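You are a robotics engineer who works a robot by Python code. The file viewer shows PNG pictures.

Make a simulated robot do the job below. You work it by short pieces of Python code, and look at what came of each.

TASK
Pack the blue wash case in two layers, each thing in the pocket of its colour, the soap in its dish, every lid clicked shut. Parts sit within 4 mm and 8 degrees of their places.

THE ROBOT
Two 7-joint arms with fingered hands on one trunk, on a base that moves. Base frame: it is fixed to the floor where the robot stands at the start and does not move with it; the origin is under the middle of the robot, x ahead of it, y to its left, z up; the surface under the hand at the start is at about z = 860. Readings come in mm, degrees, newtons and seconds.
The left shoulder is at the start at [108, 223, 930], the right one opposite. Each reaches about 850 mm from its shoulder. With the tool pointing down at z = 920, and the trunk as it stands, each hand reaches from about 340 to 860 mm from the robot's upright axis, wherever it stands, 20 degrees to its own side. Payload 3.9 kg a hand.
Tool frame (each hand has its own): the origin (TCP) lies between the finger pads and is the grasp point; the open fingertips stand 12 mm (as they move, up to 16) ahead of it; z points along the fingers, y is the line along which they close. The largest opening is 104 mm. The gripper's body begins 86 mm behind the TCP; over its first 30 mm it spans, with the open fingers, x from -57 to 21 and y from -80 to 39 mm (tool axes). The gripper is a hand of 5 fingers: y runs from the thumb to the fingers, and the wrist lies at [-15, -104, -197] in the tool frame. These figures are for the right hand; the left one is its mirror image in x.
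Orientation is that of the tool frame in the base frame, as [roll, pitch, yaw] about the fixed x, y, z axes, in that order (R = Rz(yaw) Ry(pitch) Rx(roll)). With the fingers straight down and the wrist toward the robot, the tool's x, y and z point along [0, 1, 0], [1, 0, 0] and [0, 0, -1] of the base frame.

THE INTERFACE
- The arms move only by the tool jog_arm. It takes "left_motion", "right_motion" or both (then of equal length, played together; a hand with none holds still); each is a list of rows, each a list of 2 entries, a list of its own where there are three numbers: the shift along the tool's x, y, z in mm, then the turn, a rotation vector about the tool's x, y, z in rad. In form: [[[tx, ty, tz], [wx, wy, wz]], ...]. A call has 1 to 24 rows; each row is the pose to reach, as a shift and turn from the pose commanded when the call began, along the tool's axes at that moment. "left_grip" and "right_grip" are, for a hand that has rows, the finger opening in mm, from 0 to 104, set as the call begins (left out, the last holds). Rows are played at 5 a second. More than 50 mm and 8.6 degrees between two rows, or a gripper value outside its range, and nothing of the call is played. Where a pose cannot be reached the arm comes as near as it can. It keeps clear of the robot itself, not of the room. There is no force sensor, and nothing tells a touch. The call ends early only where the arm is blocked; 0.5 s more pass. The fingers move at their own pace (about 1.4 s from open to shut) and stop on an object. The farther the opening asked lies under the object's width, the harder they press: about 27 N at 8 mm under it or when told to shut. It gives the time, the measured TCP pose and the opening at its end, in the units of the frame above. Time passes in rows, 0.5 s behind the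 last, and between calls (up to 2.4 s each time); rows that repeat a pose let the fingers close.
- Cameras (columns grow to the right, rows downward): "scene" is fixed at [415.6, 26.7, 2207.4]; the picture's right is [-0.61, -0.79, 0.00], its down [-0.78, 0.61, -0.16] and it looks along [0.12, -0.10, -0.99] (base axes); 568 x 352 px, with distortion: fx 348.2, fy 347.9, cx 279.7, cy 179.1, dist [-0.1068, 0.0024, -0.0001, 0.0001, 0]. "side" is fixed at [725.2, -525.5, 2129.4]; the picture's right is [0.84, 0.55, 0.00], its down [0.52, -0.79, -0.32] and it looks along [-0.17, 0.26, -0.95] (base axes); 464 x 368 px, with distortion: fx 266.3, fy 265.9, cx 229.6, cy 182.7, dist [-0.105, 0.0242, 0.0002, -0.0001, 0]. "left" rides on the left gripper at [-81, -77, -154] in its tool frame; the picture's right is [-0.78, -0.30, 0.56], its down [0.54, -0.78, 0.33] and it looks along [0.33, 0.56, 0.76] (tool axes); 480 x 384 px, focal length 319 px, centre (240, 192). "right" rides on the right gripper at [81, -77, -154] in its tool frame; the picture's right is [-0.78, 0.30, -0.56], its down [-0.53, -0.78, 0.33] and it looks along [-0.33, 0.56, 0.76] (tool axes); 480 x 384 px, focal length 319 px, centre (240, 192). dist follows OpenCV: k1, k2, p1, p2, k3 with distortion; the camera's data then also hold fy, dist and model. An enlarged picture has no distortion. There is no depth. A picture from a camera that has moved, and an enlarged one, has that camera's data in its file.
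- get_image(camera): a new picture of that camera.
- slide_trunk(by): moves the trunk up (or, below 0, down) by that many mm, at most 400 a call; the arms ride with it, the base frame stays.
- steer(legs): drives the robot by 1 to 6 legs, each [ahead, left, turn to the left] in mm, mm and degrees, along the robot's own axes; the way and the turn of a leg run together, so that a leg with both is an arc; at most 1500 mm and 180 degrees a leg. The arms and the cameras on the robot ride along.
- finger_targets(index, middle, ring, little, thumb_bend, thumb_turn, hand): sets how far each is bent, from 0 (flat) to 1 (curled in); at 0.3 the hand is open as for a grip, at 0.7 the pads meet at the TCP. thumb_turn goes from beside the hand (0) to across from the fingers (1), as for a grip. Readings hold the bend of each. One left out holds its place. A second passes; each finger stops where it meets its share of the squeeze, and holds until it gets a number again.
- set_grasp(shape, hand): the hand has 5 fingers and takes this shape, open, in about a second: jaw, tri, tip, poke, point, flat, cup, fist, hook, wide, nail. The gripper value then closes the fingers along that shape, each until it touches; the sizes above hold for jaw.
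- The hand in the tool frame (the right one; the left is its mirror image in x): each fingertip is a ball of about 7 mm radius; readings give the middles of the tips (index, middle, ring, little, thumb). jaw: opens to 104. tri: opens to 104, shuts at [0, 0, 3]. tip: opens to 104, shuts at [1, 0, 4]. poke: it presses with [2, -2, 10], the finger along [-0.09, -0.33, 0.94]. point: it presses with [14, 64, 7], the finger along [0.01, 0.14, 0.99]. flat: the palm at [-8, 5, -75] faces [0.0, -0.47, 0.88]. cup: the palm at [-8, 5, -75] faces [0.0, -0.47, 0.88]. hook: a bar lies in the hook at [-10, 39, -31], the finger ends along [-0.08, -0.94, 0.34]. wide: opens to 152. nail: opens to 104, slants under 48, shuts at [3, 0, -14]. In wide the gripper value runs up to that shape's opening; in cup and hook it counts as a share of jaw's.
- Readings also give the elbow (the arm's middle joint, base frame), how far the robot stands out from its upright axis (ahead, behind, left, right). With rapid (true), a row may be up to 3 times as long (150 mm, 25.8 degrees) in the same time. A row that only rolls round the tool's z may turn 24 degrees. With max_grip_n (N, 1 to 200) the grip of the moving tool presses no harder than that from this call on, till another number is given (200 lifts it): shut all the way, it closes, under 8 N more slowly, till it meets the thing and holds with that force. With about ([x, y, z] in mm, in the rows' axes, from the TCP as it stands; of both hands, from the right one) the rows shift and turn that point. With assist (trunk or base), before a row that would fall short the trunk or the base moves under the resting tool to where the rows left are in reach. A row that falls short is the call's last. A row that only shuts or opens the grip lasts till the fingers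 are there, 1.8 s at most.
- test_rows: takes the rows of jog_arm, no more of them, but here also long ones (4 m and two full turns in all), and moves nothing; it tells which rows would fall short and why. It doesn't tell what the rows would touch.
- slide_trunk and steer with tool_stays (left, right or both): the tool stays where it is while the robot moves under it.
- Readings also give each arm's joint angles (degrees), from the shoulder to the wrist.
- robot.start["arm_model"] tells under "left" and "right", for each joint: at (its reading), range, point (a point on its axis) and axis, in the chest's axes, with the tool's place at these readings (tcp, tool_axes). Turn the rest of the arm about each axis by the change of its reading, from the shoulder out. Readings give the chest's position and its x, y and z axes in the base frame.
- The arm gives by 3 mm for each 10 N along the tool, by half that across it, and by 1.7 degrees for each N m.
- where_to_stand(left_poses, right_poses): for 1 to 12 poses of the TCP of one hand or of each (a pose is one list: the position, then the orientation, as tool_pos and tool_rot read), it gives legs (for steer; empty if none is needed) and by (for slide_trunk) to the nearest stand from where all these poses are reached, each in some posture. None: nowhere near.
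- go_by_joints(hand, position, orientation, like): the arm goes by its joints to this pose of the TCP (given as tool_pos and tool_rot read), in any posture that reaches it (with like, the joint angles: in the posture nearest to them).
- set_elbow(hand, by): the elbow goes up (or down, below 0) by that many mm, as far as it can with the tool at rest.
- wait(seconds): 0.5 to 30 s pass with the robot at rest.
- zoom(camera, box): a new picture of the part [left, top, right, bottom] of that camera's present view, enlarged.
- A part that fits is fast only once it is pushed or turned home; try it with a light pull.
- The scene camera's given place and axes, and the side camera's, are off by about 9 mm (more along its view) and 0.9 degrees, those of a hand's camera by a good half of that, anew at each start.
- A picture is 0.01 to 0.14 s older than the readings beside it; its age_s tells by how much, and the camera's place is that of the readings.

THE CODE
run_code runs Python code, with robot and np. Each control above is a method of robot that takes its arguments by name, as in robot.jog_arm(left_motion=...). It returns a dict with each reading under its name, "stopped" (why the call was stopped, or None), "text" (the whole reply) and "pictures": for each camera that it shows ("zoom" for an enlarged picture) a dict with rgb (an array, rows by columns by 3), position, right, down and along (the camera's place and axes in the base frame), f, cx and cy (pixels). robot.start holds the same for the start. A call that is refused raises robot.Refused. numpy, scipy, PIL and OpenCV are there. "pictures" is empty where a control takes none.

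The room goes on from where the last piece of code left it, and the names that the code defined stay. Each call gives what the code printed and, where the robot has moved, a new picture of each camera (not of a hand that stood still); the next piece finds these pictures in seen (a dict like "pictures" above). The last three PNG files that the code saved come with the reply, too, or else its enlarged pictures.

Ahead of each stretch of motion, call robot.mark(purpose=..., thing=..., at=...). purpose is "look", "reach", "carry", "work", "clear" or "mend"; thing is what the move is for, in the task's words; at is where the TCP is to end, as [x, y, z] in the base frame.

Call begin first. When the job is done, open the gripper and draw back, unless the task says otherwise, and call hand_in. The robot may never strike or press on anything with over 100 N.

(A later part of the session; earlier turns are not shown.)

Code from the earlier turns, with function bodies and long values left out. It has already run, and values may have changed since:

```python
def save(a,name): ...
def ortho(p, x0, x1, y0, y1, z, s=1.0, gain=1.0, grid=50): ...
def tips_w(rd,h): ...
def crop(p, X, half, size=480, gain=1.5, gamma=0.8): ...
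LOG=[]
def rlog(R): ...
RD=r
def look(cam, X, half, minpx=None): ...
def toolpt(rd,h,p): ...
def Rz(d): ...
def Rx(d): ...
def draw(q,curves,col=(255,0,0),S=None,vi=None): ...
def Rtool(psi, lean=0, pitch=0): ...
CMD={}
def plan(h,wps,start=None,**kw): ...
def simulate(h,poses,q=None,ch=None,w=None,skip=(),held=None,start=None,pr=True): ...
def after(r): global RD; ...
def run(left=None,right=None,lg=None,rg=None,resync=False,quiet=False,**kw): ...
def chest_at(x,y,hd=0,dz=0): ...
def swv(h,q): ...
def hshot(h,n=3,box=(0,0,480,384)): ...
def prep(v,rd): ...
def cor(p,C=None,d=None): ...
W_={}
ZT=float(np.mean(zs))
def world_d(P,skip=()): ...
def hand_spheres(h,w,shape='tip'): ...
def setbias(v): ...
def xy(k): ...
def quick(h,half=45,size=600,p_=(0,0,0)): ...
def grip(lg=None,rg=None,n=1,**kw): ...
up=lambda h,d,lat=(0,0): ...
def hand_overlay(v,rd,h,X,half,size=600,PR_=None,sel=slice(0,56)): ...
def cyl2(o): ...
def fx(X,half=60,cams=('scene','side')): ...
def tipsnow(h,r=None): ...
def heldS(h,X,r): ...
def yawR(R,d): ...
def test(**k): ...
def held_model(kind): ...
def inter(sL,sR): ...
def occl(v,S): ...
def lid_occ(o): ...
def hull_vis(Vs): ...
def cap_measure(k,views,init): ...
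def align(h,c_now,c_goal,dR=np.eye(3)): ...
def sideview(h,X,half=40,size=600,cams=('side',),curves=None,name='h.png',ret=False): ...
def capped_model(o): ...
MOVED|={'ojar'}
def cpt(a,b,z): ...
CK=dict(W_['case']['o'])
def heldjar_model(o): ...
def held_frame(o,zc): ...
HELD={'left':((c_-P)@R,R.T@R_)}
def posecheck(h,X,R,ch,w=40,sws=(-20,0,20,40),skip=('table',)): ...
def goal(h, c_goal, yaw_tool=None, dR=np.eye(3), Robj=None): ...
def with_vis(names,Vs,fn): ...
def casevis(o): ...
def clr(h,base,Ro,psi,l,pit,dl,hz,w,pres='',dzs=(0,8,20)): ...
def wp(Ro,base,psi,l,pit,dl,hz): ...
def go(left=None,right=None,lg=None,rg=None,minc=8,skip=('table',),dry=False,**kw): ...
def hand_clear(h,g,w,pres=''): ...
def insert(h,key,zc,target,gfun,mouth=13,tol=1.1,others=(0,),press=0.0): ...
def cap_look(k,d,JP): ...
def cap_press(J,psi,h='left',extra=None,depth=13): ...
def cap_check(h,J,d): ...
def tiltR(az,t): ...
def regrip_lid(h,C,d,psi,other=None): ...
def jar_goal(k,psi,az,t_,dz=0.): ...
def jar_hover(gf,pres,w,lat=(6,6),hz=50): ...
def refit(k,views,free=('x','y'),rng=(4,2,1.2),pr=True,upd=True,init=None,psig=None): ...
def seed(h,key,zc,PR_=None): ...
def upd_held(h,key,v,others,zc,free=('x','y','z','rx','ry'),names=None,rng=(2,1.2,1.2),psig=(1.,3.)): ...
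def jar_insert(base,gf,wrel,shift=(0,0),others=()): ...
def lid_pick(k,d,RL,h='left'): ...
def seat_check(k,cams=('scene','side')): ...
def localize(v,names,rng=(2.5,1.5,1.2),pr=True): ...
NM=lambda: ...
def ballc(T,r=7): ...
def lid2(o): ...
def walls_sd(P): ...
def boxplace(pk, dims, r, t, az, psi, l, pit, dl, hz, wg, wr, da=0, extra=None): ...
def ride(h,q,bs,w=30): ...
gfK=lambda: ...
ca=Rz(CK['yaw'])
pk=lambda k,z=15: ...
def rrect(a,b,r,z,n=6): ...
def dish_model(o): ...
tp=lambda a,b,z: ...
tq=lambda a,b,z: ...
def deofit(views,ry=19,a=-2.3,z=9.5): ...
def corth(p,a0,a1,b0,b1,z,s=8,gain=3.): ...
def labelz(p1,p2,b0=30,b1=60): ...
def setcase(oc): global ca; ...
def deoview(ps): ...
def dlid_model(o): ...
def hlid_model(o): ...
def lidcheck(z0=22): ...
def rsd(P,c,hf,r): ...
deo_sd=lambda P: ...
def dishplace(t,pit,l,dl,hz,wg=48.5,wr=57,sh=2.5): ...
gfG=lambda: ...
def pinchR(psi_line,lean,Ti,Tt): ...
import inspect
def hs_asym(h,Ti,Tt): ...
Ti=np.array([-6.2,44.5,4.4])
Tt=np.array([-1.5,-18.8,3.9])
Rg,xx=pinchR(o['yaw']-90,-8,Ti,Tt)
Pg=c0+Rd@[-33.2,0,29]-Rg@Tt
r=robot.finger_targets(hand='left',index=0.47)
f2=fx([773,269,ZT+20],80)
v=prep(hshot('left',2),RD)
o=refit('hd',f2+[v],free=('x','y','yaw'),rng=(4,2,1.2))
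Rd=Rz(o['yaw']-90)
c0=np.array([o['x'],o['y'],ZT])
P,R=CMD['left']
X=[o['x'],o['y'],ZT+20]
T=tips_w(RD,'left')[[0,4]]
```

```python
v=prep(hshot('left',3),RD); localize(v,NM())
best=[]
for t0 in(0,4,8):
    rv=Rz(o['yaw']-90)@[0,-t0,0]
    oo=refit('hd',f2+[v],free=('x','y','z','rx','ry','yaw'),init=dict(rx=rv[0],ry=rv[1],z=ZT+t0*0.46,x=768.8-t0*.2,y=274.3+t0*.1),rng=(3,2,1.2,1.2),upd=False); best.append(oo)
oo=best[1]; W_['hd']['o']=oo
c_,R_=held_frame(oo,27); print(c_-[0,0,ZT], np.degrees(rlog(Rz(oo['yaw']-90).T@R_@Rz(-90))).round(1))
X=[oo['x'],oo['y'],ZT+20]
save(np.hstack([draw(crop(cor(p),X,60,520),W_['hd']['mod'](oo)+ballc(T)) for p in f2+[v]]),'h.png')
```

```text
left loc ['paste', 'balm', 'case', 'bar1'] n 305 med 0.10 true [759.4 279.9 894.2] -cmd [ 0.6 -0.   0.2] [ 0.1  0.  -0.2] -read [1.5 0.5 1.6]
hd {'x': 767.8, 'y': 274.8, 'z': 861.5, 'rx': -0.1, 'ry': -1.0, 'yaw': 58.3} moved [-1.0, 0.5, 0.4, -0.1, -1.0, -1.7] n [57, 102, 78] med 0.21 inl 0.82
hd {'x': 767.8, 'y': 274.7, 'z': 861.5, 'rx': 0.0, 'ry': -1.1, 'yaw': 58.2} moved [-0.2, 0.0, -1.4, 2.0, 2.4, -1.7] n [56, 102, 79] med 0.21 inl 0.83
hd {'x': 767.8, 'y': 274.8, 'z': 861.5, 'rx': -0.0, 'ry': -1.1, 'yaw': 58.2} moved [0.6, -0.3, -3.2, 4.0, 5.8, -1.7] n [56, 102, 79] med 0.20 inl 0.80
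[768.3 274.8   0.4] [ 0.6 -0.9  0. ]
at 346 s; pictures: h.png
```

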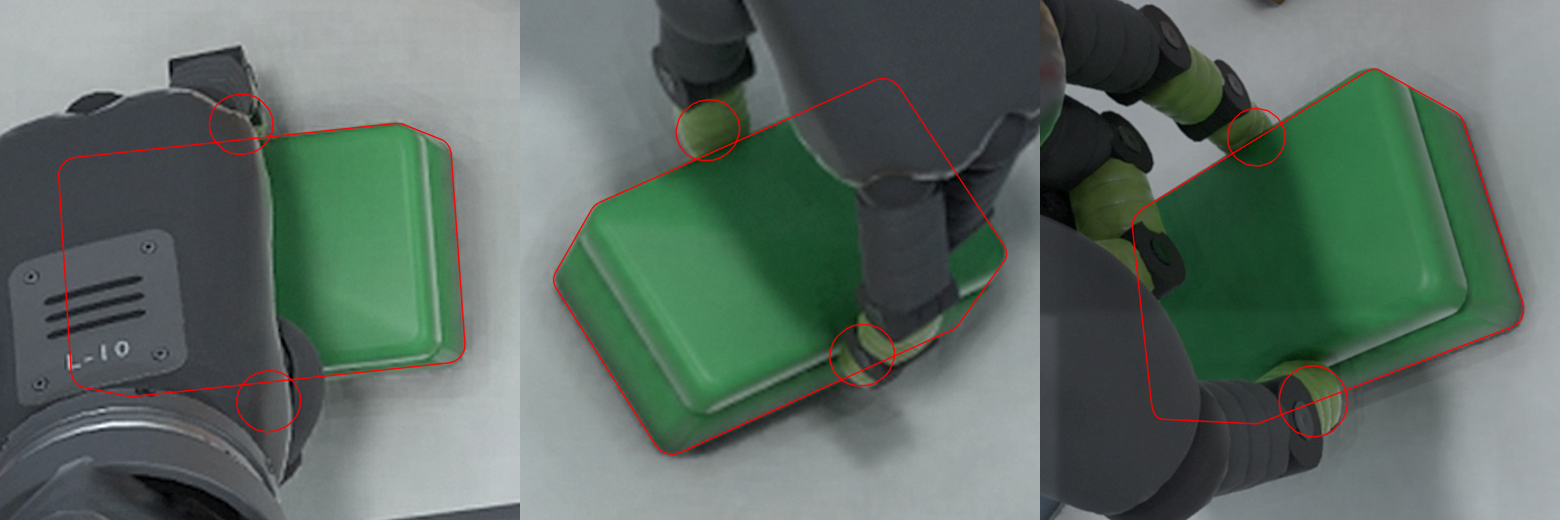

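```python
setbias(v); P,R=CMD['left']; HELD['left']=((c_-P)@R,R.T@R_)
Ti=np.array(RD['left_fingertips'][0]); Tt=np.array(RD['left_fingertips'][4]); print(((np.array([P+R@Ti,P+R@Tt])-c_)@R_@Rz(-90)).round(1))
def dgoal(t,z,da=-0.3,db=0,tb=0): 
    Ro=ca@tiltR(180,t)@Rx(tb)@Rz(90); return goal('left',cpt(CK['ga']+da,CK['gb']+db,z+26.7*np.sin(np.radians(t))),Robj=Ro)
for t in(6,7,8,9,10):
    g=dgoal(t,5); S=hs_asym('left',Ti,Tt); Pc=(g[0]+S[:,:3]@g[1].T-cpt(0,0,0))@ca; d=np.minimum(walls_sd(Pc),deo_sd(Pc))-S[:,3]
    print(t,d[[0,4,8,12,13,17,21]].round(1),'rest',d[30:].min().round(1),d[30:].argmin()+30)
gh=dgoal(8,92,da=-6)
p=plan('left',[up('left',70)+(40,),(gh[0]+[-45,-90,22],gh[1],50),gh],v0=8,v1=6,acc=10,vmax=36)
V=W_['hd']['mod'](W_['hd']['o'])[0][1]; Vt=(V-P)@R; hs=np.c_[Vt,np.zeros(len(Vt))]
s=simulate('left',p,w=60,held=hs,skip=('table',))
print([ (round(float((a+Vt@b.T)[:,2].min()-ZT)),a.round(0)[:2].tolist()) for a,b in p])
```

```text
[[ 31.9   1.3  28.4]
 [-32.5  -0.9  29.5]]
6 [ 2.7  0.9  3.  34.2 10.2 19.1 26.5] rest 8.3 56
7 [ 3.2  1.7  4.2 35.9  9.8 18.6 25.1] rest 8.5 56
8 [ 3.8  2.6  5.5 37.6  9.3 18.1 23.7] rest 8.8 56
9 [ 4.4  3.4  6.8 39.3  8.8 17.6 22.4] rest 9.0 56
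10 [ 5.   4.3  8.1 41.   8.4 17.1 21. ] rest 9.2 56
left rows 13 ikerr 0.2 jm 23 q [ 54.  91. -70.  78.  68. -33.  28.] elb [ 469.  512. 1246.] | hand-caseR 10@4, hand-caseN 10@4, hand-caseL 16@12, hand-caseF 26@12, arm-wallL 44@6
[(8, [759.0, 280.0]), (25, [759.0, 280.0]), (52, [761.0, 283.0]), (76, [774.0, 304.0]), (86, [792.0, 333.0]), (95, [810.0, 362.0]), (103, [828.0, 391.0]), (108, [845.0, 422.0]), (107, [862.0, 453.0]), (101, [875.0, 479.0]), (96, [884.0, 498.0]), (93, [891.0, 510.0]), (92, [893.0, 515.0])]
at 346 s; pictures: none, as the robot has not moved
```

```python
p=plan('left',[up('left',95)+(50,),(gh[0]+[-45,-90,24],gh[1],50),gh],v0=8,v1=6,acc=10,vmax=36)
s=simulate('left',p,w=60,held=hs,skip=('table',))
robot.mark(purpose='carry',thing='soap dish',at=dgoal(8,5)[0].round(1).tolist())
r=run(left=p); tipsnow('left')
seed('left','hd',27); X=toolpt(RD,'left',[0,10,15]); f2=fx(X,90); v=prep(hshot('left',3),RD)
o=upd_held('left','hd',v,f2,27,free=('x','y','z','rx','ry','yaw'),rng=(4,2,1.2,1.2),psig=(3,6))
c_,R_=held_frame(o,27); print(((c_-cpt(CK['ga'],CK['gb'],0))@ca).round(1),np.degrees(rlog(ca.T@R_@Rz(-90))).round(1))
T=tips_w(RD,'left')[[0,4]]
save(np.hstack([draw(draw(crop(cor(p),c_,80,520,2),W_['hd']['mod'](o)+ballc(T)),pk('g'),(255,255,0)) for p in f2+[v]]),'h.png')
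```

```text
left rows 14 ikerr 0.2 jm 22 q [ 54.  91. -70.  78.  68. -33.  28.] elb [ 469.  512. 1246.] | hand-caseL 16@13, hand-caseN 24@5, hand-caseR 25@5, hand-caseF 26@13, arm-wallL 43@6
t 349.5 left [892.2, 516.6, 987.8] err [-0.9  1.9 -0.2] [-0.   0.1 -0.1] w 48.3 q [ 51.  90. -66.  78.  68. -34.  27.] elb [ 470.  508. 1243.] chest z 1248.9
left tips [-6.7, 44.3, 5.3] [-1.0, -17.3, 5.0] sep 61.9 mid [906.6 514.7 984.3] h [127.2 119.2]
left loc ['case'] n 403 med 0.10 true [893.3 516.1 987.6] -cmd [ 0.2  1.3 -0.4] [-0.1  0.1 -0.1] -read [ 1.1 -0.5 -0.2]
hd {'x': 907.9, 'y': 513.8, 'z': 956.5, 'rx': -0.1, 'ry': -8.4, 'yaw': 88.1} moved [4.1, -1.5, 0.4, 0.5, -0.6, 2.0] n [68, 88, 86] med 0.19 inl 0.82
held in tool [-7.6 13.5 32.5] was [-5.9  9.3 32.5]
[-1.5  0.3 95.7] [ 0.3 -8.4  1.9]
Traceback (most recent call last):
  File "code202", line 9, in <module>
    save(np.hstack([draw(draw(crop(cor(p),c_,80,520,2),W_['hd']['mod'](o)+ballc(T)),pk('g'),(255,255,0)) for p in f2+[v]]),'h.png')
                    ~~~~^^^^^^^^^^^^^^^^^^^^^^^^^^^^^^^^^^^^^^^^^^^^^^^^^^^^^^^^^^^^^^^^^^^^^^^^^^^^^^^^
  File "code21", line 63, in draw
    im=q['rgb'].copy()
       ~^^^^^^^
IndexError: only integers, slices (`:`), ellipsis (`...`), numpy.newaxis (`None`) and integer or boolean arrays are valid indices
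at 349 s; pictures: scene, left, side, 1494_zoom.png, 1495_zoom.png, 1496_zoom.png
```

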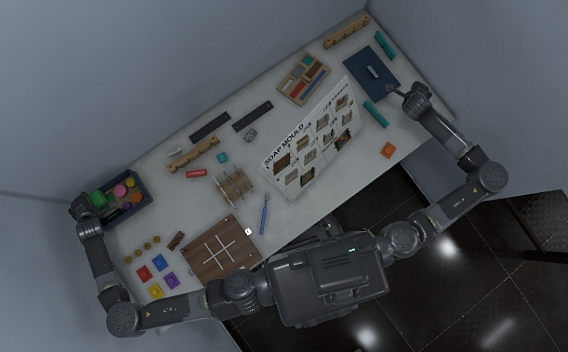

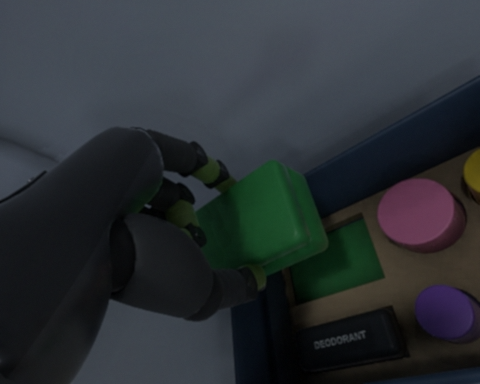

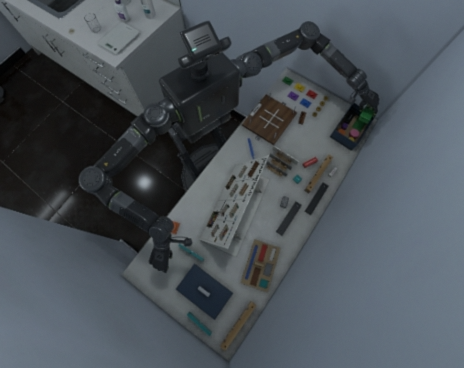

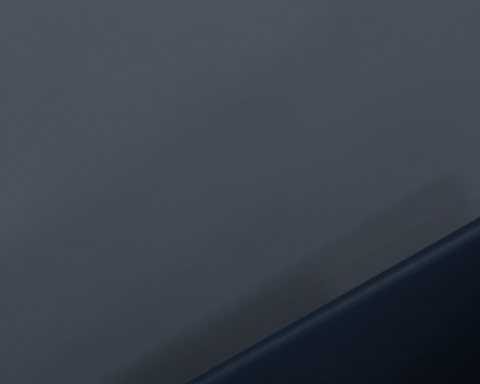

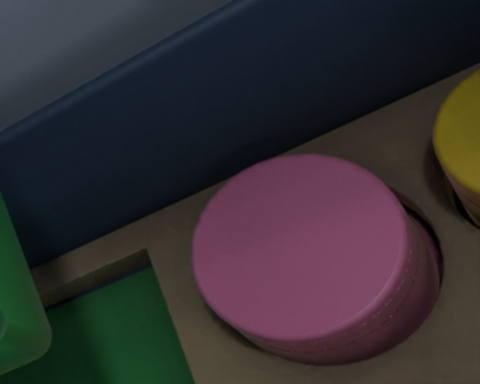

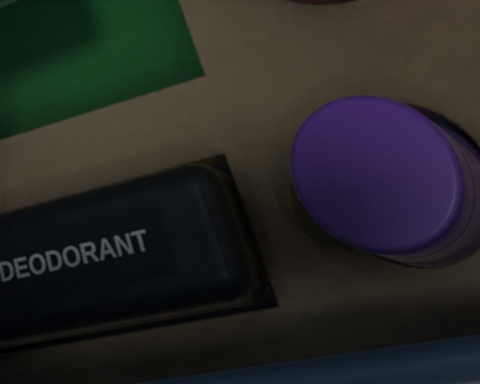

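```python
def ov(p,X,half,layers,size=520,gain=2):
    q=crop(cor(p),X,half,size,gain)
    for cv_,col in layers: q['rgb']=draw(q,cv_,col)
    return q['rgb']
Ti=np.array(RD['left_fingertips'][0]); Tt=np.array(RD['left_fingertips'][4])
g=dgoal(7.5,18,da=-0.8); S=hs_asym('left',Ti,Tt)
for z in(18,5):
    gg=dgoal(7.5,z,da=-0.8); Pc=(gg[0]+S[:,:3]@gg[1].T-cpt(0,0,0))@ca; d=np.minimum(walls_sd(Pc),deo_sd(Pc))-S[:,3]; print(d[[0,4,8,12,13,17,21]].round(1),'rest',d[30:].min().round(1))
p=plan('left',[dgoal(7.5,65,da=-3.5)+(15,),dgoal(7.5,30,da=-3)+(8,),g],v0=8,v1=4,acc=8,vmax=20)
r=run(left=p); tipsnow('left')
seed('left','hd',27); X=toolpt(RD,'left',[0,10,15]); f2=fx(X,90); v=prep(hshot('left',3),RD)
W_['hd']['vis']=casevis if False else None
save(v['rgb']*1.8,'h.png')
```

```text
[ 5.   4.9 12.7 49.1 20.  31.5 27.1] rest 19.0
[ 5.   4.9  8.7 39.7 10.6 18.7 23.3] rest 7.3
t 351.6 left [894.6, 515.7, 913.3] err [-0.  -0.7 -0.3] [ 0.  -0.1  0. ] w 48.3 q [ 45.  85. -69.  71.  68. -24.  26.] elb [ 488.  503. 1220.] chest z 1248.9
left tips [-6.7, 44.3, 5.3] [-1.0, -17.3, 5.0] sep 61.9 mid [908.9 513.3 909.6] h [52.1 45. ]
at 352 s; pictures: scene, left, side, h.png
```

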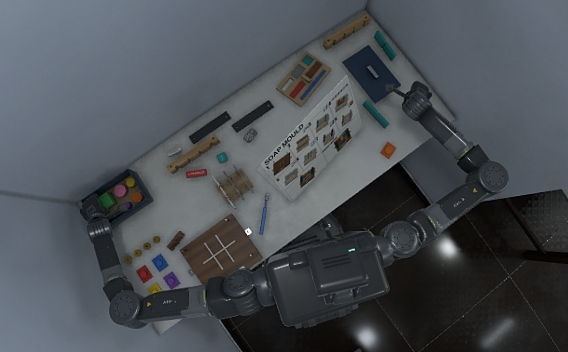

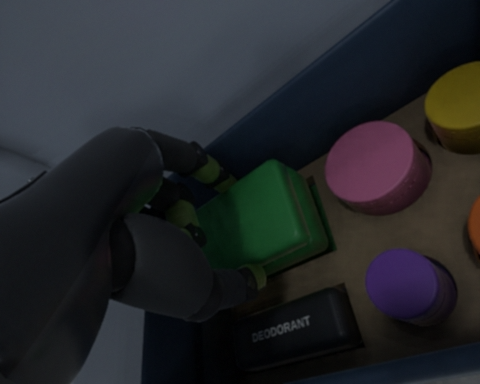

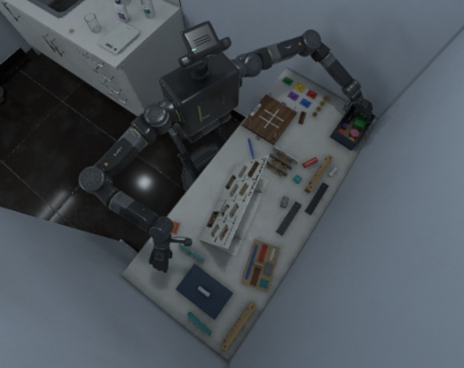

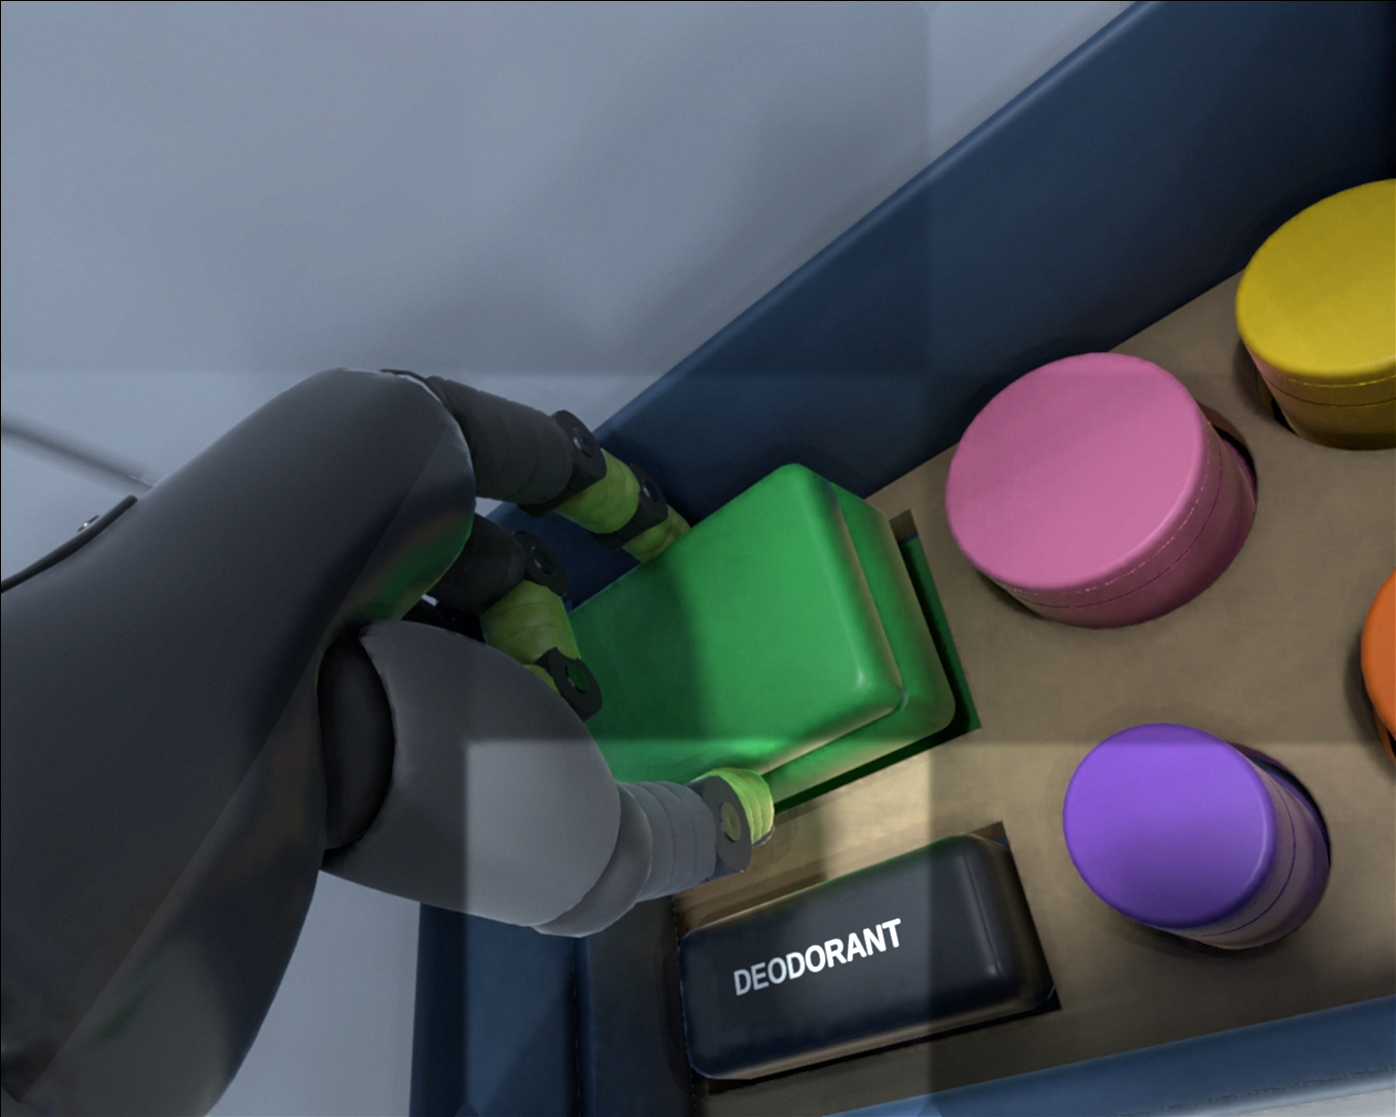

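```python
Hs=HELD['left']; C0=CMD['left']
W_['hd']['vis']=casevis
o=upd_held('left','hd',v,f2,27,free=('x','y','z','rx','ry','yaw'),rng=(2,1.2,1.2),psig=(1,2))
c_,R_=held_frame(o,27); print(((c_-cpt(CK['ga'],CK['gb'],0))@ca).round(1),np.degrees(rlog(ca.T@R_@Rz(-90))).round(1))
T=tips_w(RD,'left')[[0,4]]
save(np.hstack([ov(p,c_,65,[(W_['hd']['mod'](o)+ballc(T),(255,0,0)),(pk('g'),(255,255,0))],600,2.2) for p in f2+[v]]),'h.png')
```

```text
left loc ['case'] n 361 med 0.10 true [894.2 516.1 913.6] -cmd [-0.4 -0.3 -0. ] [0.1 0.  0.1] -read [-0.4  0.4  0.3]
hd {'x': 908.3, 'y': 513.1, 'z': 882.8, 'rx': 0.7, 'ry': -7.6, 'yaw': 86.8} moved [-0.2, -0.3, 0.5, 1.0, -0.1, 0.4] n [69, 94, 84] med 0.21 inl 0.75
held in tool [-7.3 13.4 31.9] was [-7.6 13.5 32.5]
[-1.4 -0.  22. ] [ 1.1 -7.5  0.5]
at 352 s; pictures: h.png
```

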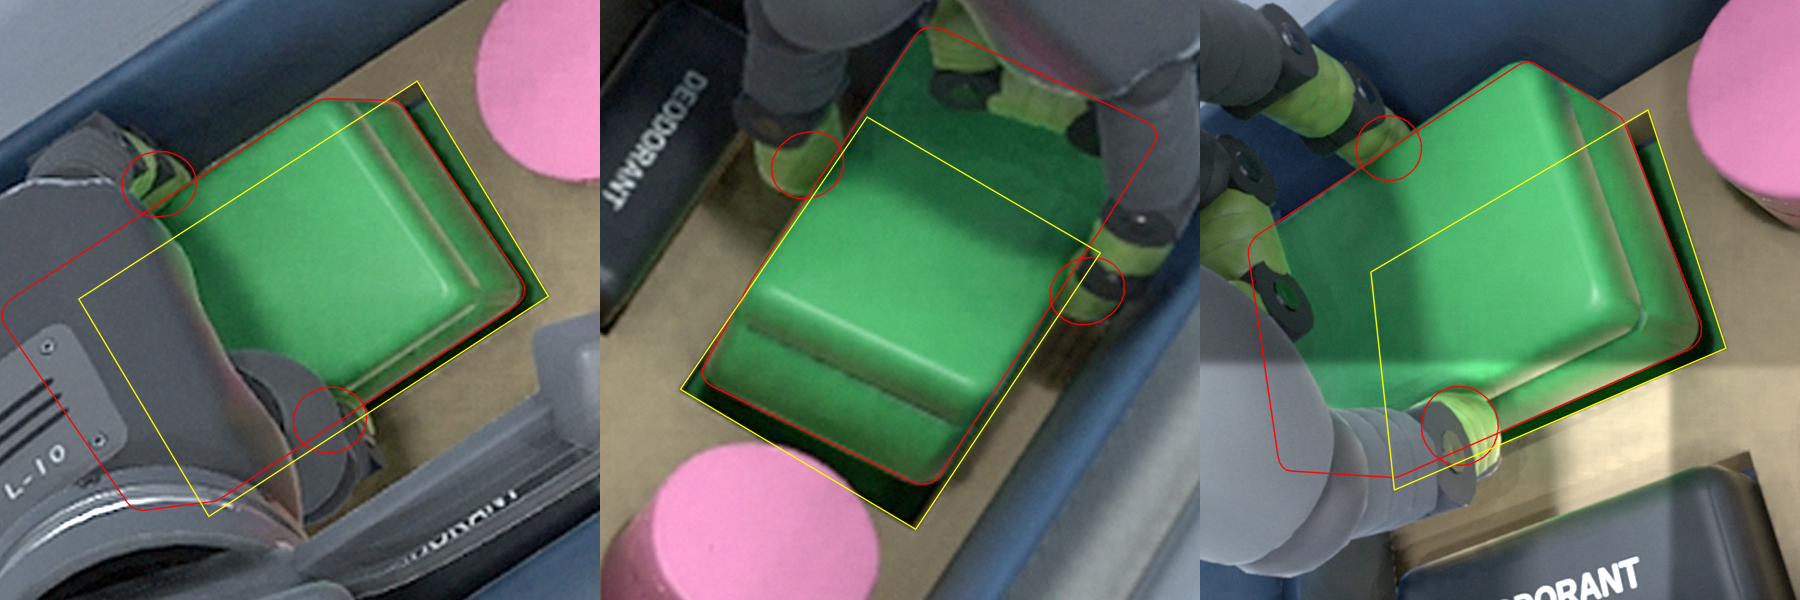

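```python
for t,z,da in((7,12,0),(4.5,5,-0.3)):
    gg=dgoal(t,z,da=da); Pc=(gg[0]+S[:,:3]@gg[1].T-cpt(0,0,0))@ca; d=np.minimum(walls_sd(Pc),deo_sd(Pc))-S[:,3]; print(d[[0,4,8,12,13,17,21]].round(1),'rest',d[30:].min().round(1))
p=[dgoal(7.5,15.5,da=0),dgoal(7,11.5,da=0),dgoal(5.5,7.5,da=-0.2),dgoal(4.5,4.7,da=-0.3)]
r=run(left=p); tipsnow('left')
seed('left','hd',27); X=toolpt(RD,'left',[0,10,15]); f2=fx(X,90); v=prep(hshot('left',3),RD)
Hs=HELD['left']; C0=CMD['left']
o=upd_held('left','hd',v,f2,27,free=('x','y','z','rx','ry','yaw'),rng=(2,1.2,1.2),psig=(1,2))
c_,R_=held_frame(o,27); print(((c_-cpt(CK['ga'],CK['gb'],0))@ca).round(1),np.degrees(rlog(ca.T@R_@Rz(-90))).round(1))
T=tips_w(RD,'left')[[0,4]]
save(np.hstack([ov(p,c_,65,[(W_['hd']['mod'](o)+ballc(T),(255,0,0)),(pk('g'),(255,255,0))],600,2.2) for p in f2+[v]]),'h.png')
```

```text
[ 3.7  3.4  8.  42.9 15.9 25.6 26.4] rest 11.9
[ 2.6  1.7  4.3 33.9 12.3 20.  28.2] rest 4.7
t 352.9 left [898.2, 515.5, 899.9] err [ 1.2 -1.2  0.6] [ 0.  -0.2 -0. ] w 48.0 q [ 46.  82. -69.  65.  77. -27.  16.] elb [ 501.  497. 1206.] chest z 1248.9
left tips [-6.7, 44.3, 5.3] [-1.2, -18.9, 4.4] sep 63.4 mid [911.4 512.8 895.7] h [36.3 32.9]
left loc ['case'] n 224 med 0.11 true [897.4 516.1 900.8] -cmd [ 0.3 -0.7  1.5] [ 0.1 -0.1 -0.1] -read [-0.8  0.6  0.9]
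hd {'x': 910.9, 'y': 513.1, 'z': 870.2, 'rx': -0.1, 'ry': -4.8, 'yaw': 86.7} moved [-0.4, 0.3, 0.8, 0.1, -0.2, 0.5] n [26, 63, 28] med 0.11 inl 0.91
held in tool [-6.9 13.2 31.1] was [-7.3 13.4 31.9]
[-0.2 -0.3  9.2] [ 0.2 -4.8  0.4]
at 353 s; pictures: scene, left, side, h.png
```

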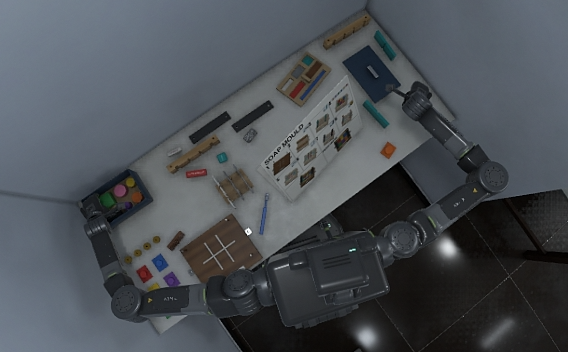

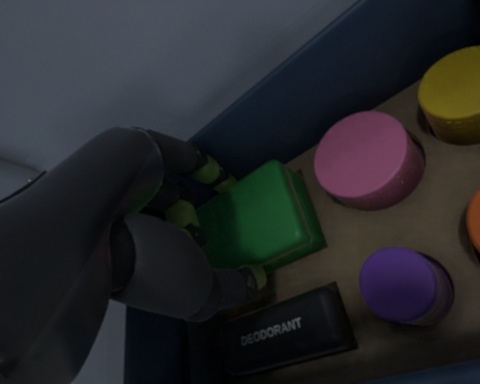

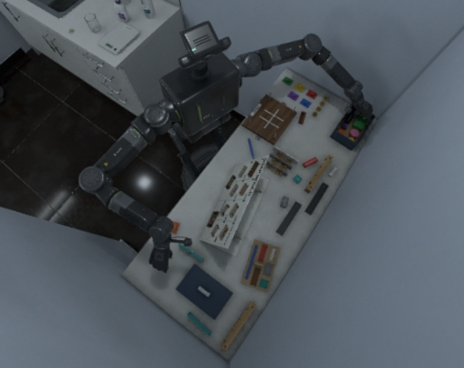

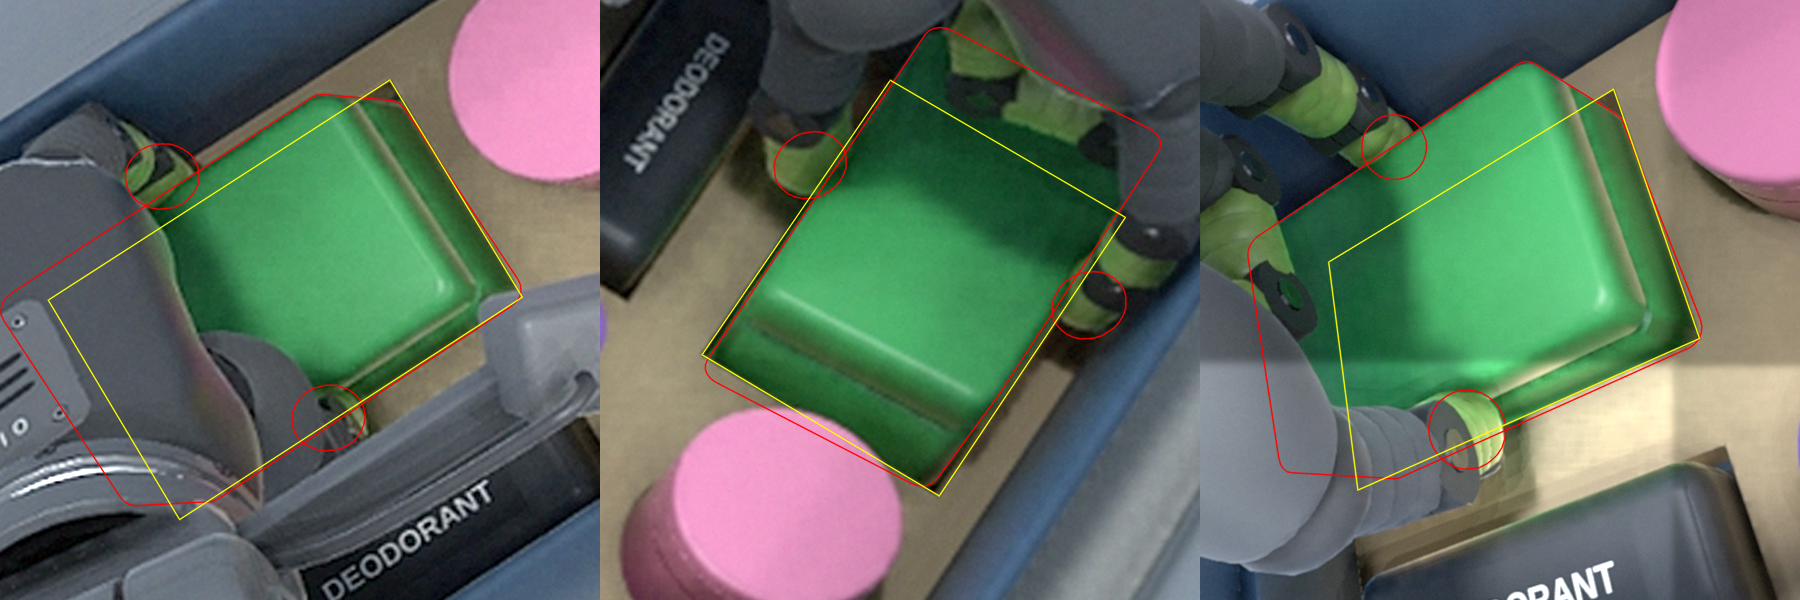

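```python
P,R=CMD['left']; Pend=P+ca@[-10,0,95]
robot.mark(purpose='clear',thing='soap dish',at=Pend.round(1).tolist())
r=robot.finger_targets(hand='left',thumb_bend=0.56); after(r); tipsnow('left')
p=plan('left',[(P+ca@[0.8,0,7],R,0),(P+ca@[-1,0,22],R,8),(Pend,R)],v0=4,v1=10,acc=7,vmax=30)
r=run(left=p); tipsnow('left')
X=cpt(CK['ga'],CK['gb'],25); f2=fx(X,90); v=prep(hshot('left',3),RD); localize(v,NM())
c0=cpt(CK['ga'],CK['gb'],5)
o=refit('hd',f2+[v],free=('x','y','z','rx','ry','yaw'),init=dict(x=c0[0],y=c0[1],z=c0[2]+.5,rx=0,ry=0,yaw=CK['yaw']+90),rng=(3,2,1.2,1.2))
c_,R_=held_frame(o,27); print(((c_-cpt(CK['ga'],CK['gb'],0))@ca).round(1),np.degrees(rlog(ca.T@R_@Rz(-90))).round(1))
save(np.hstack([ov(p,c_+[0,0,15],65,[(W_['hd']['mod'](o),(255,0,0)),(pk('g'),(255,255,0))],600,2.2) for p in f2+[v]]),'h.png')
```

```text
left tips [-6.1, 45.5, 5.0] [-0.1, -29.7, 3.9] sep 75.4 mid [907.  513.1 896. ] h [37.  32.9]
t 355.9 left [887.3, 515.8, 994.4] err [-0.1 -0.9 -1.4] [-0.1 -0.  -0.1] w 62.3 q [ 51.  90. -63.  75.  78. -39.  15.] elb [ 473.  512. 1244.] chest z 1248.9
left tips [-6.1, 45.5, 5.0] [-1.2, -31.9, 5.6] sep 77.6 mid [894.7 513.1 989.3] h [131.3 125.2]
left loc ['case'] n 647 med 0.20 true [887.  516.9 996. ] -cmd [-0.4  0.2  0.1] [0.  0.  0.1] -read [-0.3  1.1  1.6]
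hd {'x': 912.2, 'y': 513.9, 'z': 866.8, 'rx': -0.6, 'ry': 0.7, 'yaw': 87.1} moved [-1.1, 0.5, 0.3, -0.6, 0.7, 0.8] n [56, 79, 74] med 0.21 inl 0.90
[-1.4  0.2  5.8] [-0.6  0.7  0.8]
at 356 s; pictures: scene, left, side, h.png
```

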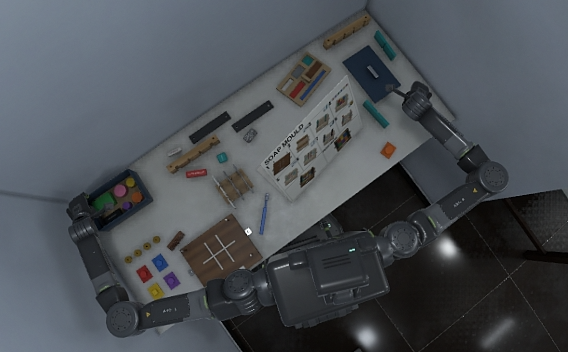

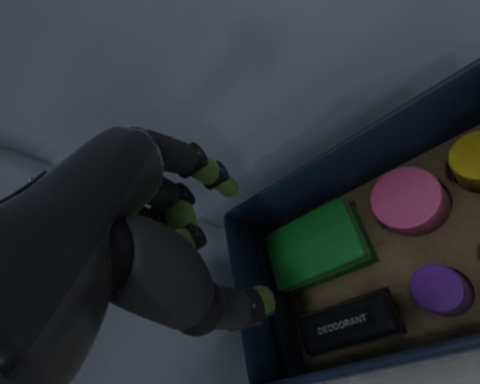

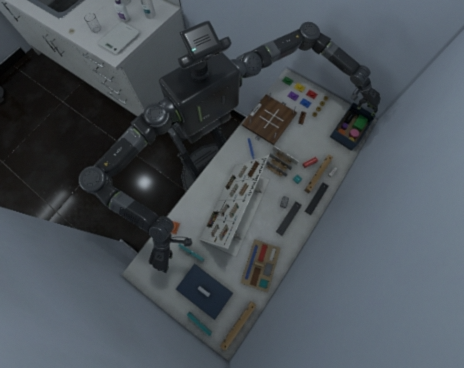

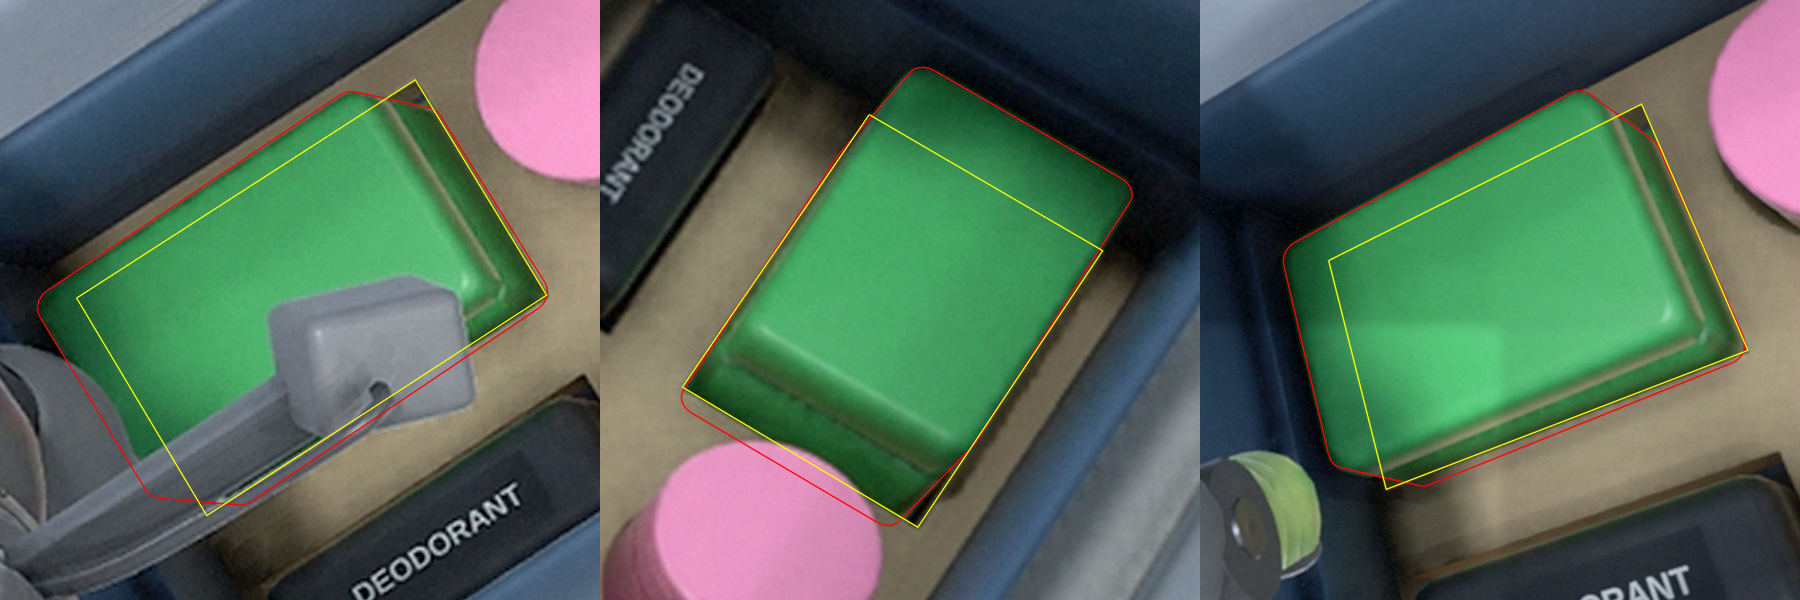

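```python
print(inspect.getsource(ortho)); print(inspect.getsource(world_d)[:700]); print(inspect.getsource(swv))
# lid placing with the right hand
Xl=cpt(0,0,80+3+10)
for b in [(250,200,25),(230,150,25),(220,120,30),(200,150,40),(250,150,15),(250,100,20),(230,80,30),(200,60,35)]:
    ch=chest_at(*b,dz=8)
    print(b,'R psi-3.8',posecheck('right',Xl,Rtool(-3.8,0,-1.2),ch,20,sws=(-40,-20,0,20)),'  Lsh',(ch[0]+ch[1]@[136,223,0]).round(0))
print()
Xc=[680.7,-662.7,ZT+20]
for b in [(250,-200,-30),(230,-300,-40),(200,-200,-10),(230,-200,-20),(250,-250,-25),(250,-300,-20)]:
    ch=chest_at(*b,dz=8)
    print(b,'R lid',posecheck('right',Xc,Rtool(-92.5,0,-1.2),ch,30,sws=(-20,0,20,40,60)),' R87',posecheck('right',Xc,Rtool(87.5,0,-1.2),ch,30,sws=(0,20,40)))
    print('      L tray',posecheck('left',[835.2,-426.7,ZT+19],Rtool(-75.8,0,-1.2),ch,30,sws=(0,15,30,45,60)))
```

```text
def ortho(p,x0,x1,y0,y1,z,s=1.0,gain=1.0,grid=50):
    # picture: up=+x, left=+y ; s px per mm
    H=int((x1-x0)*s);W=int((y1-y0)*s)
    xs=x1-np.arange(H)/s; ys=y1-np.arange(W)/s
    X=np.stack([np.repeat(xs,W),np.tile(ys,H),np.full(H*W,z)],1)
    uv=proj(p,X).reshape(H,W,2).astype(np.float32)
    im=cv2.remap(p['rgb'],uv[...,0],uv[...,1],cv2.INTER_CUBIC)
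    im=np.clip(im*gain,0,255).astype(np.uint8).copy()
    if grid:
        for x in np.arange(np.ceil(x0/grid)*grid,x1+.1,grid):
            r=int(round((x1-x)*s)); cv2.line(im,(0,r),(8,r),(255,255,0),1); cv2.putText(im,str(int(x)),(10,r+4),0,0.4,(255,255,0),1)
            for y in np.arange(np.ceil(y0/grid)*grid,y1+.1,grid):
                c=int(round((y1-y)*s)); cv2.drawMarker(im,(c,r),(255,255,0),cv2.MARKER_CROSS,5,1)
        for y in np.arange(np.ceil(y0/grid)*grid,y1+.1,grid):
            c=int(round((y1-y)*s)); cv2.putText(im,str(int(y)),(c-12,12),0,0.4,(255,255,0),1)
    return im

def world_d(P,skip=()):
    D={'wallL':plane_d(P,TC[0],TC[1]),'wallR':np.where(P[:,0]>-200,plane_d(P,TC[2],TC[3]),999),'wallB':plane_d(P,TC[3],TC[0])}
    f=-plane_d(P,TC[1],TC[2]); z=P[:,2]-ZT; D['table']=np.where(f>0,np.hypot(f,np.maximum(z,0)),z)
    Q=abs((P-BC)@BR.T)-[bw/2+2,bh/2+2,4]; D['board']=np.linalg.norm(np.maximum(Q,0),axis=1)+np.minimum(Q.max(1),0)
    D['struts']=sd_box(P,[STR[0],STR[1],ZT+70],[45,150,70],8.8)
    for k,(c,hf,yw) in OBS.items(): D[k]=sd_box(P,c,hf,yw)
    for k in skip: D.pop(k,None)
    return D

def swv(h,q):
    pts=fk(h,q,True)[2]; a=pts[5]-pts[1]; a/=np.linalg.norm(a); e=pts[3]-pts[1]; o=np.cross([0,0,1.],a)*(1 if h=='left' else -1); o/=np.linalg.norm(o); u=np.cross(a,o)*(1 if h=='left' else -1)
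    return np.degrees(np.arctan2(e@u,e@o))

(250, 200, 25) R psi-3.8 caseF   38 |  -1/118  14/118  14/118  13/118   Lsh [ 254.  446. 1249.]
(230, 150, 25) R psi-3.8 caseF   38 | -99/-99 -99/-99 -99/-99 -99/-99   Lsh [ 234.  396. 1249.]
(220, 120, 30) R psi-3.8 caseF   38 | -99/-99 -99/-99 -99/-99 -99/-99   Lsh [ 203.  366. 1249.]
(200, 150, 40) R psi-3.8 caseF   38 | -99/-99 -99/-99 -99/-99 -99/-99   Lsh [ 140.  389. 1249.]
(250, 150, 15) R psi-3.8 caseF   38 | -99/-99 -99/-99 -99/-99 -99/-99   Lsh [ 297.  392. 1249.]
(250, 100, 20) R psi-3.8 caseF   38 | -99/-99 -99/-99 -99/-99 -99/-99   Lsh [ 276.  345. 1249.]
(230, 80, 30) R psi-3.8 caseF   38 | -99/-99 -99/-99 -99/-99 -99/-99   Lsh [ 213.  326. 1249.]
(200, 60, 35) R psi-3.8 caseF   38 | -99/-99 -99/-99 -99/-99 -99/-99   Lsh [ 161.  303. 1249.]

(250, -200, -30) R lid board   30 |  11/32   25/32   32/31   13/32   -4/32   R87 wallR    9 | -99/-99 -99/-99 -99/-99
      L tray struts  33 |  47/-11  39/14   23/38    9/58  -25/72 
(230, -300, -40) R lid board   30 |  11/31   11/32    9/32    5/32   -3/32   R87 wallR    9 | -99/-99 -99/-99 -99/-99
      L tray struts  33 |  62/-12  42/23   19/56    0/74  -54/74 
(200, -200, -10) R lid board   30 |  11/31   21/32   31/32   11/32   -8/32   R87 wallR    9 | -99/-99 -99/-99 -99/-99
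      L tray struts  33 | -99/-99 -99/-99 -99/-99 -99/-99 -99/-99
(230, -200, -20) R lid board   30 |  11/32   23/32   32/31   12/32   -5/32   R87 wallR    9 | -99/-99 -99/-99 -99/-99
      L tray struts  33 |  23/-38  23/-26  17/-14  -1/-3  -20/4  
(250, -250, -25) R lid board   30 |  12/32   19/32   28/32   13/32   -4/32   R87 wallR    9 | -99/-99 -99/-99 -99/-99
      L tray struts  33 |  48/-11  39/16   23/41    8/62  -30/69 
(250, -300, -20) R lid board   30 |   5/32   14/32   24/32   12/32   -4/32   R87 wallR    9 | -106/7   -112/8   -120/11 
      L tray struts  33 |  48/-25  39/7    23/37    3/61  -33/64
at 356 s; pictures: none, as the robot has not moved
```

```python
for b in [(250,5,-20),(205,-15,-20),(250,-30,-25),(250,-50,-15),(240,-80,-15)]:
    ch=chest_at(*b,dz=8)
    for ln in(0,-15,-30): print(b,ln,'R lid',posecheck('right',Xc,Rtool(-92.5,ln,-1.2),ch,30,sws=(-20,0,20,40)))
print()
for b in [(250,200,25),(250,160,20),(250,130,20),(260,130,25),(250,100,25),(260,100,30)]:
    ch=chest_at(*b,dz=8)
    for ln in(-15,-30): print(b,ln,'R place',posecheck('right',Xl,Rtool(-3.8,ln,-1.2),ch,20,sws=(-40,-20,0,20)),'  Lsh',(ch[0]+ch[1]@[136,223,0]).round(0))
ps=cor(prep(look('scene',[680,100,ZT],330),RD))
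pS=dict(robot.get_image(camera='scene')['pictures']['scene']); pS['cam']='scene'
save(ortho(cor(pS),300,1020,-860,660,ZT,1.0,1.4),'h.png')
```

```text
(250, 5, -20) 0 R lid board   30 |  12/18   29/22   29/23   17/22 
(250, 5, -20) -15 R lid board   25 |   9/27   23/27   37/27   13/27 
(250, 5, -20) -30 R lid board   32 |   3/33   12/33   20/33   12/33 
(205, -15, -20) 0 R lid board   30 | -99/-99 -99/-99 -99/-99 -99/-99
(205, -15, -20) -15 R lid board   25 |  10/27   25/27   38/27   16/27 
(205, -15, -20) -30 R lid board   32 |   3/33   14/33   24/33   14/33 
(250, -30, -25) 0 R lid board   30 |  11/22   29/25   29/27   16/25 
(250, -30, -25) -15 R lid board   25 |   8/27   22/27   36/27   14/27 
(250, -30, -25) -30 R lid board   32 |   1/33   11/33   20/33   12/33 
(250, -50, -15) 0 R lid board   30 |   9/32   26/32   37/32   12/31 
(250, -50, -15) -15 R lid board   25 |   6/27   19/27   31/27    9/27 
(250, -50, -15) -30 R lid board   32 |  -1/33    7/33   14/33    7/33 
(240, -80, -15) 0 R lid board   30 |  10/32   26/32   36/32   12/32 
(240, -80, -15) -15 R lid board   25 |   5/27   18/27   31/27    9/27 
(240, -80, -15) -30 R lid board   32 |  -2/33    6/33   14/33    7/33 

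(250, 200, 25) -15 R place caseF   38 |   1/90   16/85   29/97   27/119   Lsh [ 254.  446. 1249.]
(250, 200, 25) -30 R place caseF   37 |   3/51   13/42   23/57   32/90    Lsh [ 254.  446. 1249.]
(250, 160, 20) -15 R place caseF   38 |   3/134   4/133   4/135   4/139   Lsh [ 276.  405. 1249.]
(250, 160, 20) -30 R place caseF   37 |   4/64   17/58   21/67   19/87    Lsh [ 276.  405. 1249.]
(250, 130, 20) -15 R place caseF   38 | -99/-99 -99/-99 -99/-99 -99/-99   Lsh [ 276.  375. 1249.]
(250, 130, 20) -30 R place caseF   37 |   5/77   11/75   12/79   10/90    Lsh [ 276.  375. 1249.]
(260, 130, 25) -15 R place caseF   38 |   2/106   8/106   9/110   8/116   Lsh [ 264.  376. 1249.]
(260, 130, 25) -30 R place caseF   37 |   1/41   14/38   24/50   22/74    Lsh [ 264.  376. 1249.]
(250, 100, 25) -15 R place caseF   38 | -99/-99 -99/-99 -99/-99 -99/-99   Lsh [ 254.  346. 1249.]
(250, 100, 25) -30 R place caseF   37 |   3/68   12/67   12/72   11/81    Lsh [ 254.  346. 1249.]
(260, 100, 30) -15 R place caseF   38 |   5/112   5/112   5/112   5/112   Lsh [ 243.  346. 1249.]
(260, 100, 30) -30 R place caseF   37 |   0/30   13/29   25/43   23/67    Lsh [ 243.  346. 1249.]
at 356 s; pictures: h.png
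```

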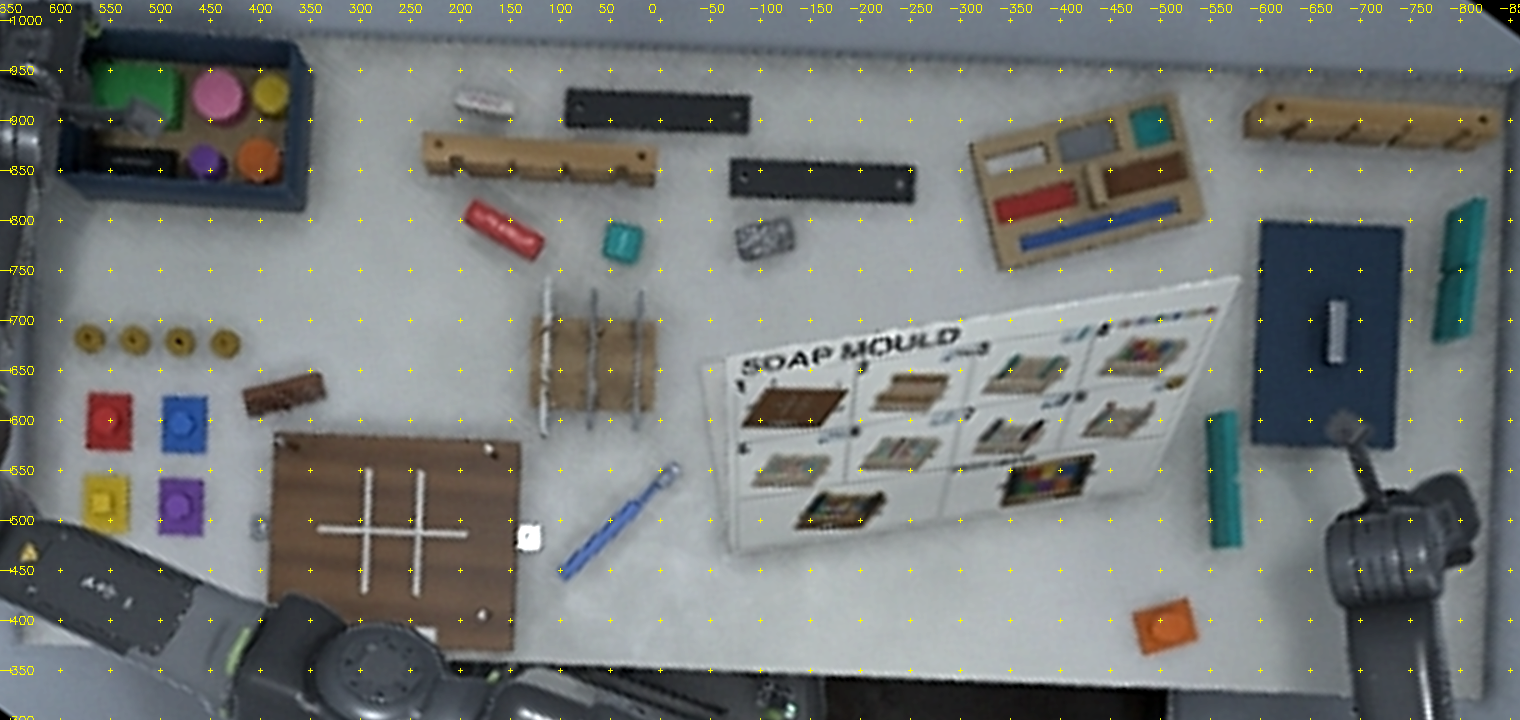

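```python
MOVED|={'hd'}
B2=np.array(RD['robot x, y, heading']); 
def rel2(b0,b1,P,R):
    Rr=Rz(b1[2]-b0[2]); return (Rr@(P-[b0[0],b0[1],0])+[b1[0],b1[1],0],Rr@R)
def base_path(b0,leg,n=8):
    out=[]
    for s_ in np.linspace(0,1,n):
        th=np.radians(leg[2]*s_); V=np.eye(2) if abs(th)<1e-6 else np.array([[np.sin(th),-(1-np.cos(th))],[1-np.cos(th),np.sin(th)]])/th
        d=Rz(b0[2])[:2,:2]@(V@np.array(leg[:2])*s_); out.append((b0[0]+d[0],b0[1]+d[1],b0[2]+leg[2]*s_))
    return out
for C in[(250,-200,-30),(250,-170,-35),(245,-150,-40),(250,-130,-35)]:
    ch=chest_at(*C,dz=8); print(C,'L tray',posecheck('left',[835.2,-426.7,ZT+19],Rtool(-75.8,0,-1.2),ch,30,sws=(10,20,30,40)))
    for Pr,psi in(((496,-636,1002),-71),((560,-660,1010),-80),((600,-660,1020),-92)):
        Rr=Rtool(psi,0,-1.2); print('    R',Pr,posecheck('right',Pr,Rr,ch,30,sws=(-20,0,20,40)))
print('swivel now',swv('left',np.array(RD['left_joint angles'])),swv('right',np.array(RD['right_joint angles'])))
```

```text
(250, -200, -30) L tray struts  33 |  45/5    34/22   23/38   13/53 
    R (496, -636, 1002) teal1  102 |   2/45   14/25   19/35    2/74 
    R (560, -660, 1010) board   88 |   1/59   13/42   26/53    8/90 
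    R (600, -660, 1020) board   94 |  -2/82    8/69   21/80   13/95 
(250, -170, -35) L tray struts  33 |  45/8    34/25   23/40   13/54 
    R (496, -636, 1002) teal1  102 |   8/79   19/62   26/70    4/107
    R (560, -660, 1010) board   88 |   7/96   17/80   30/90   10/123
    R (600, -660, 1020) board   94 |   3/95   12/95   24/95   14/95 
(245, -150, -40) L tray struts  33 |  46/12   34/28   23/44   13/57 
    R (496, -636, 1002) teal1  102 |  12/111  23/93   29/101   8/134
    R (560, -660, 1010) board   88 |  12/129  22/115  33/123  13/135
    R (600, -660, 1020) board   94 |   8/95   17/95   28/95   16/95 
(250, -130, -35) L tray struts  33 |  41/2    35/16   24/30   14/41 
    R (496, -636, 1002) teal1  102 |  13/117  24/99   25/106   2/139
    R (560, -660, 1010) board   88 |  12/130  22/116  31/124   9/135
    R (600, -660, 1020) board   94 |   7/95   16/95   27/95   13/95 
swivel now 9.48910940097701 4.149345876124169
at 356 s; pictures: none, as the robot has not moved
```

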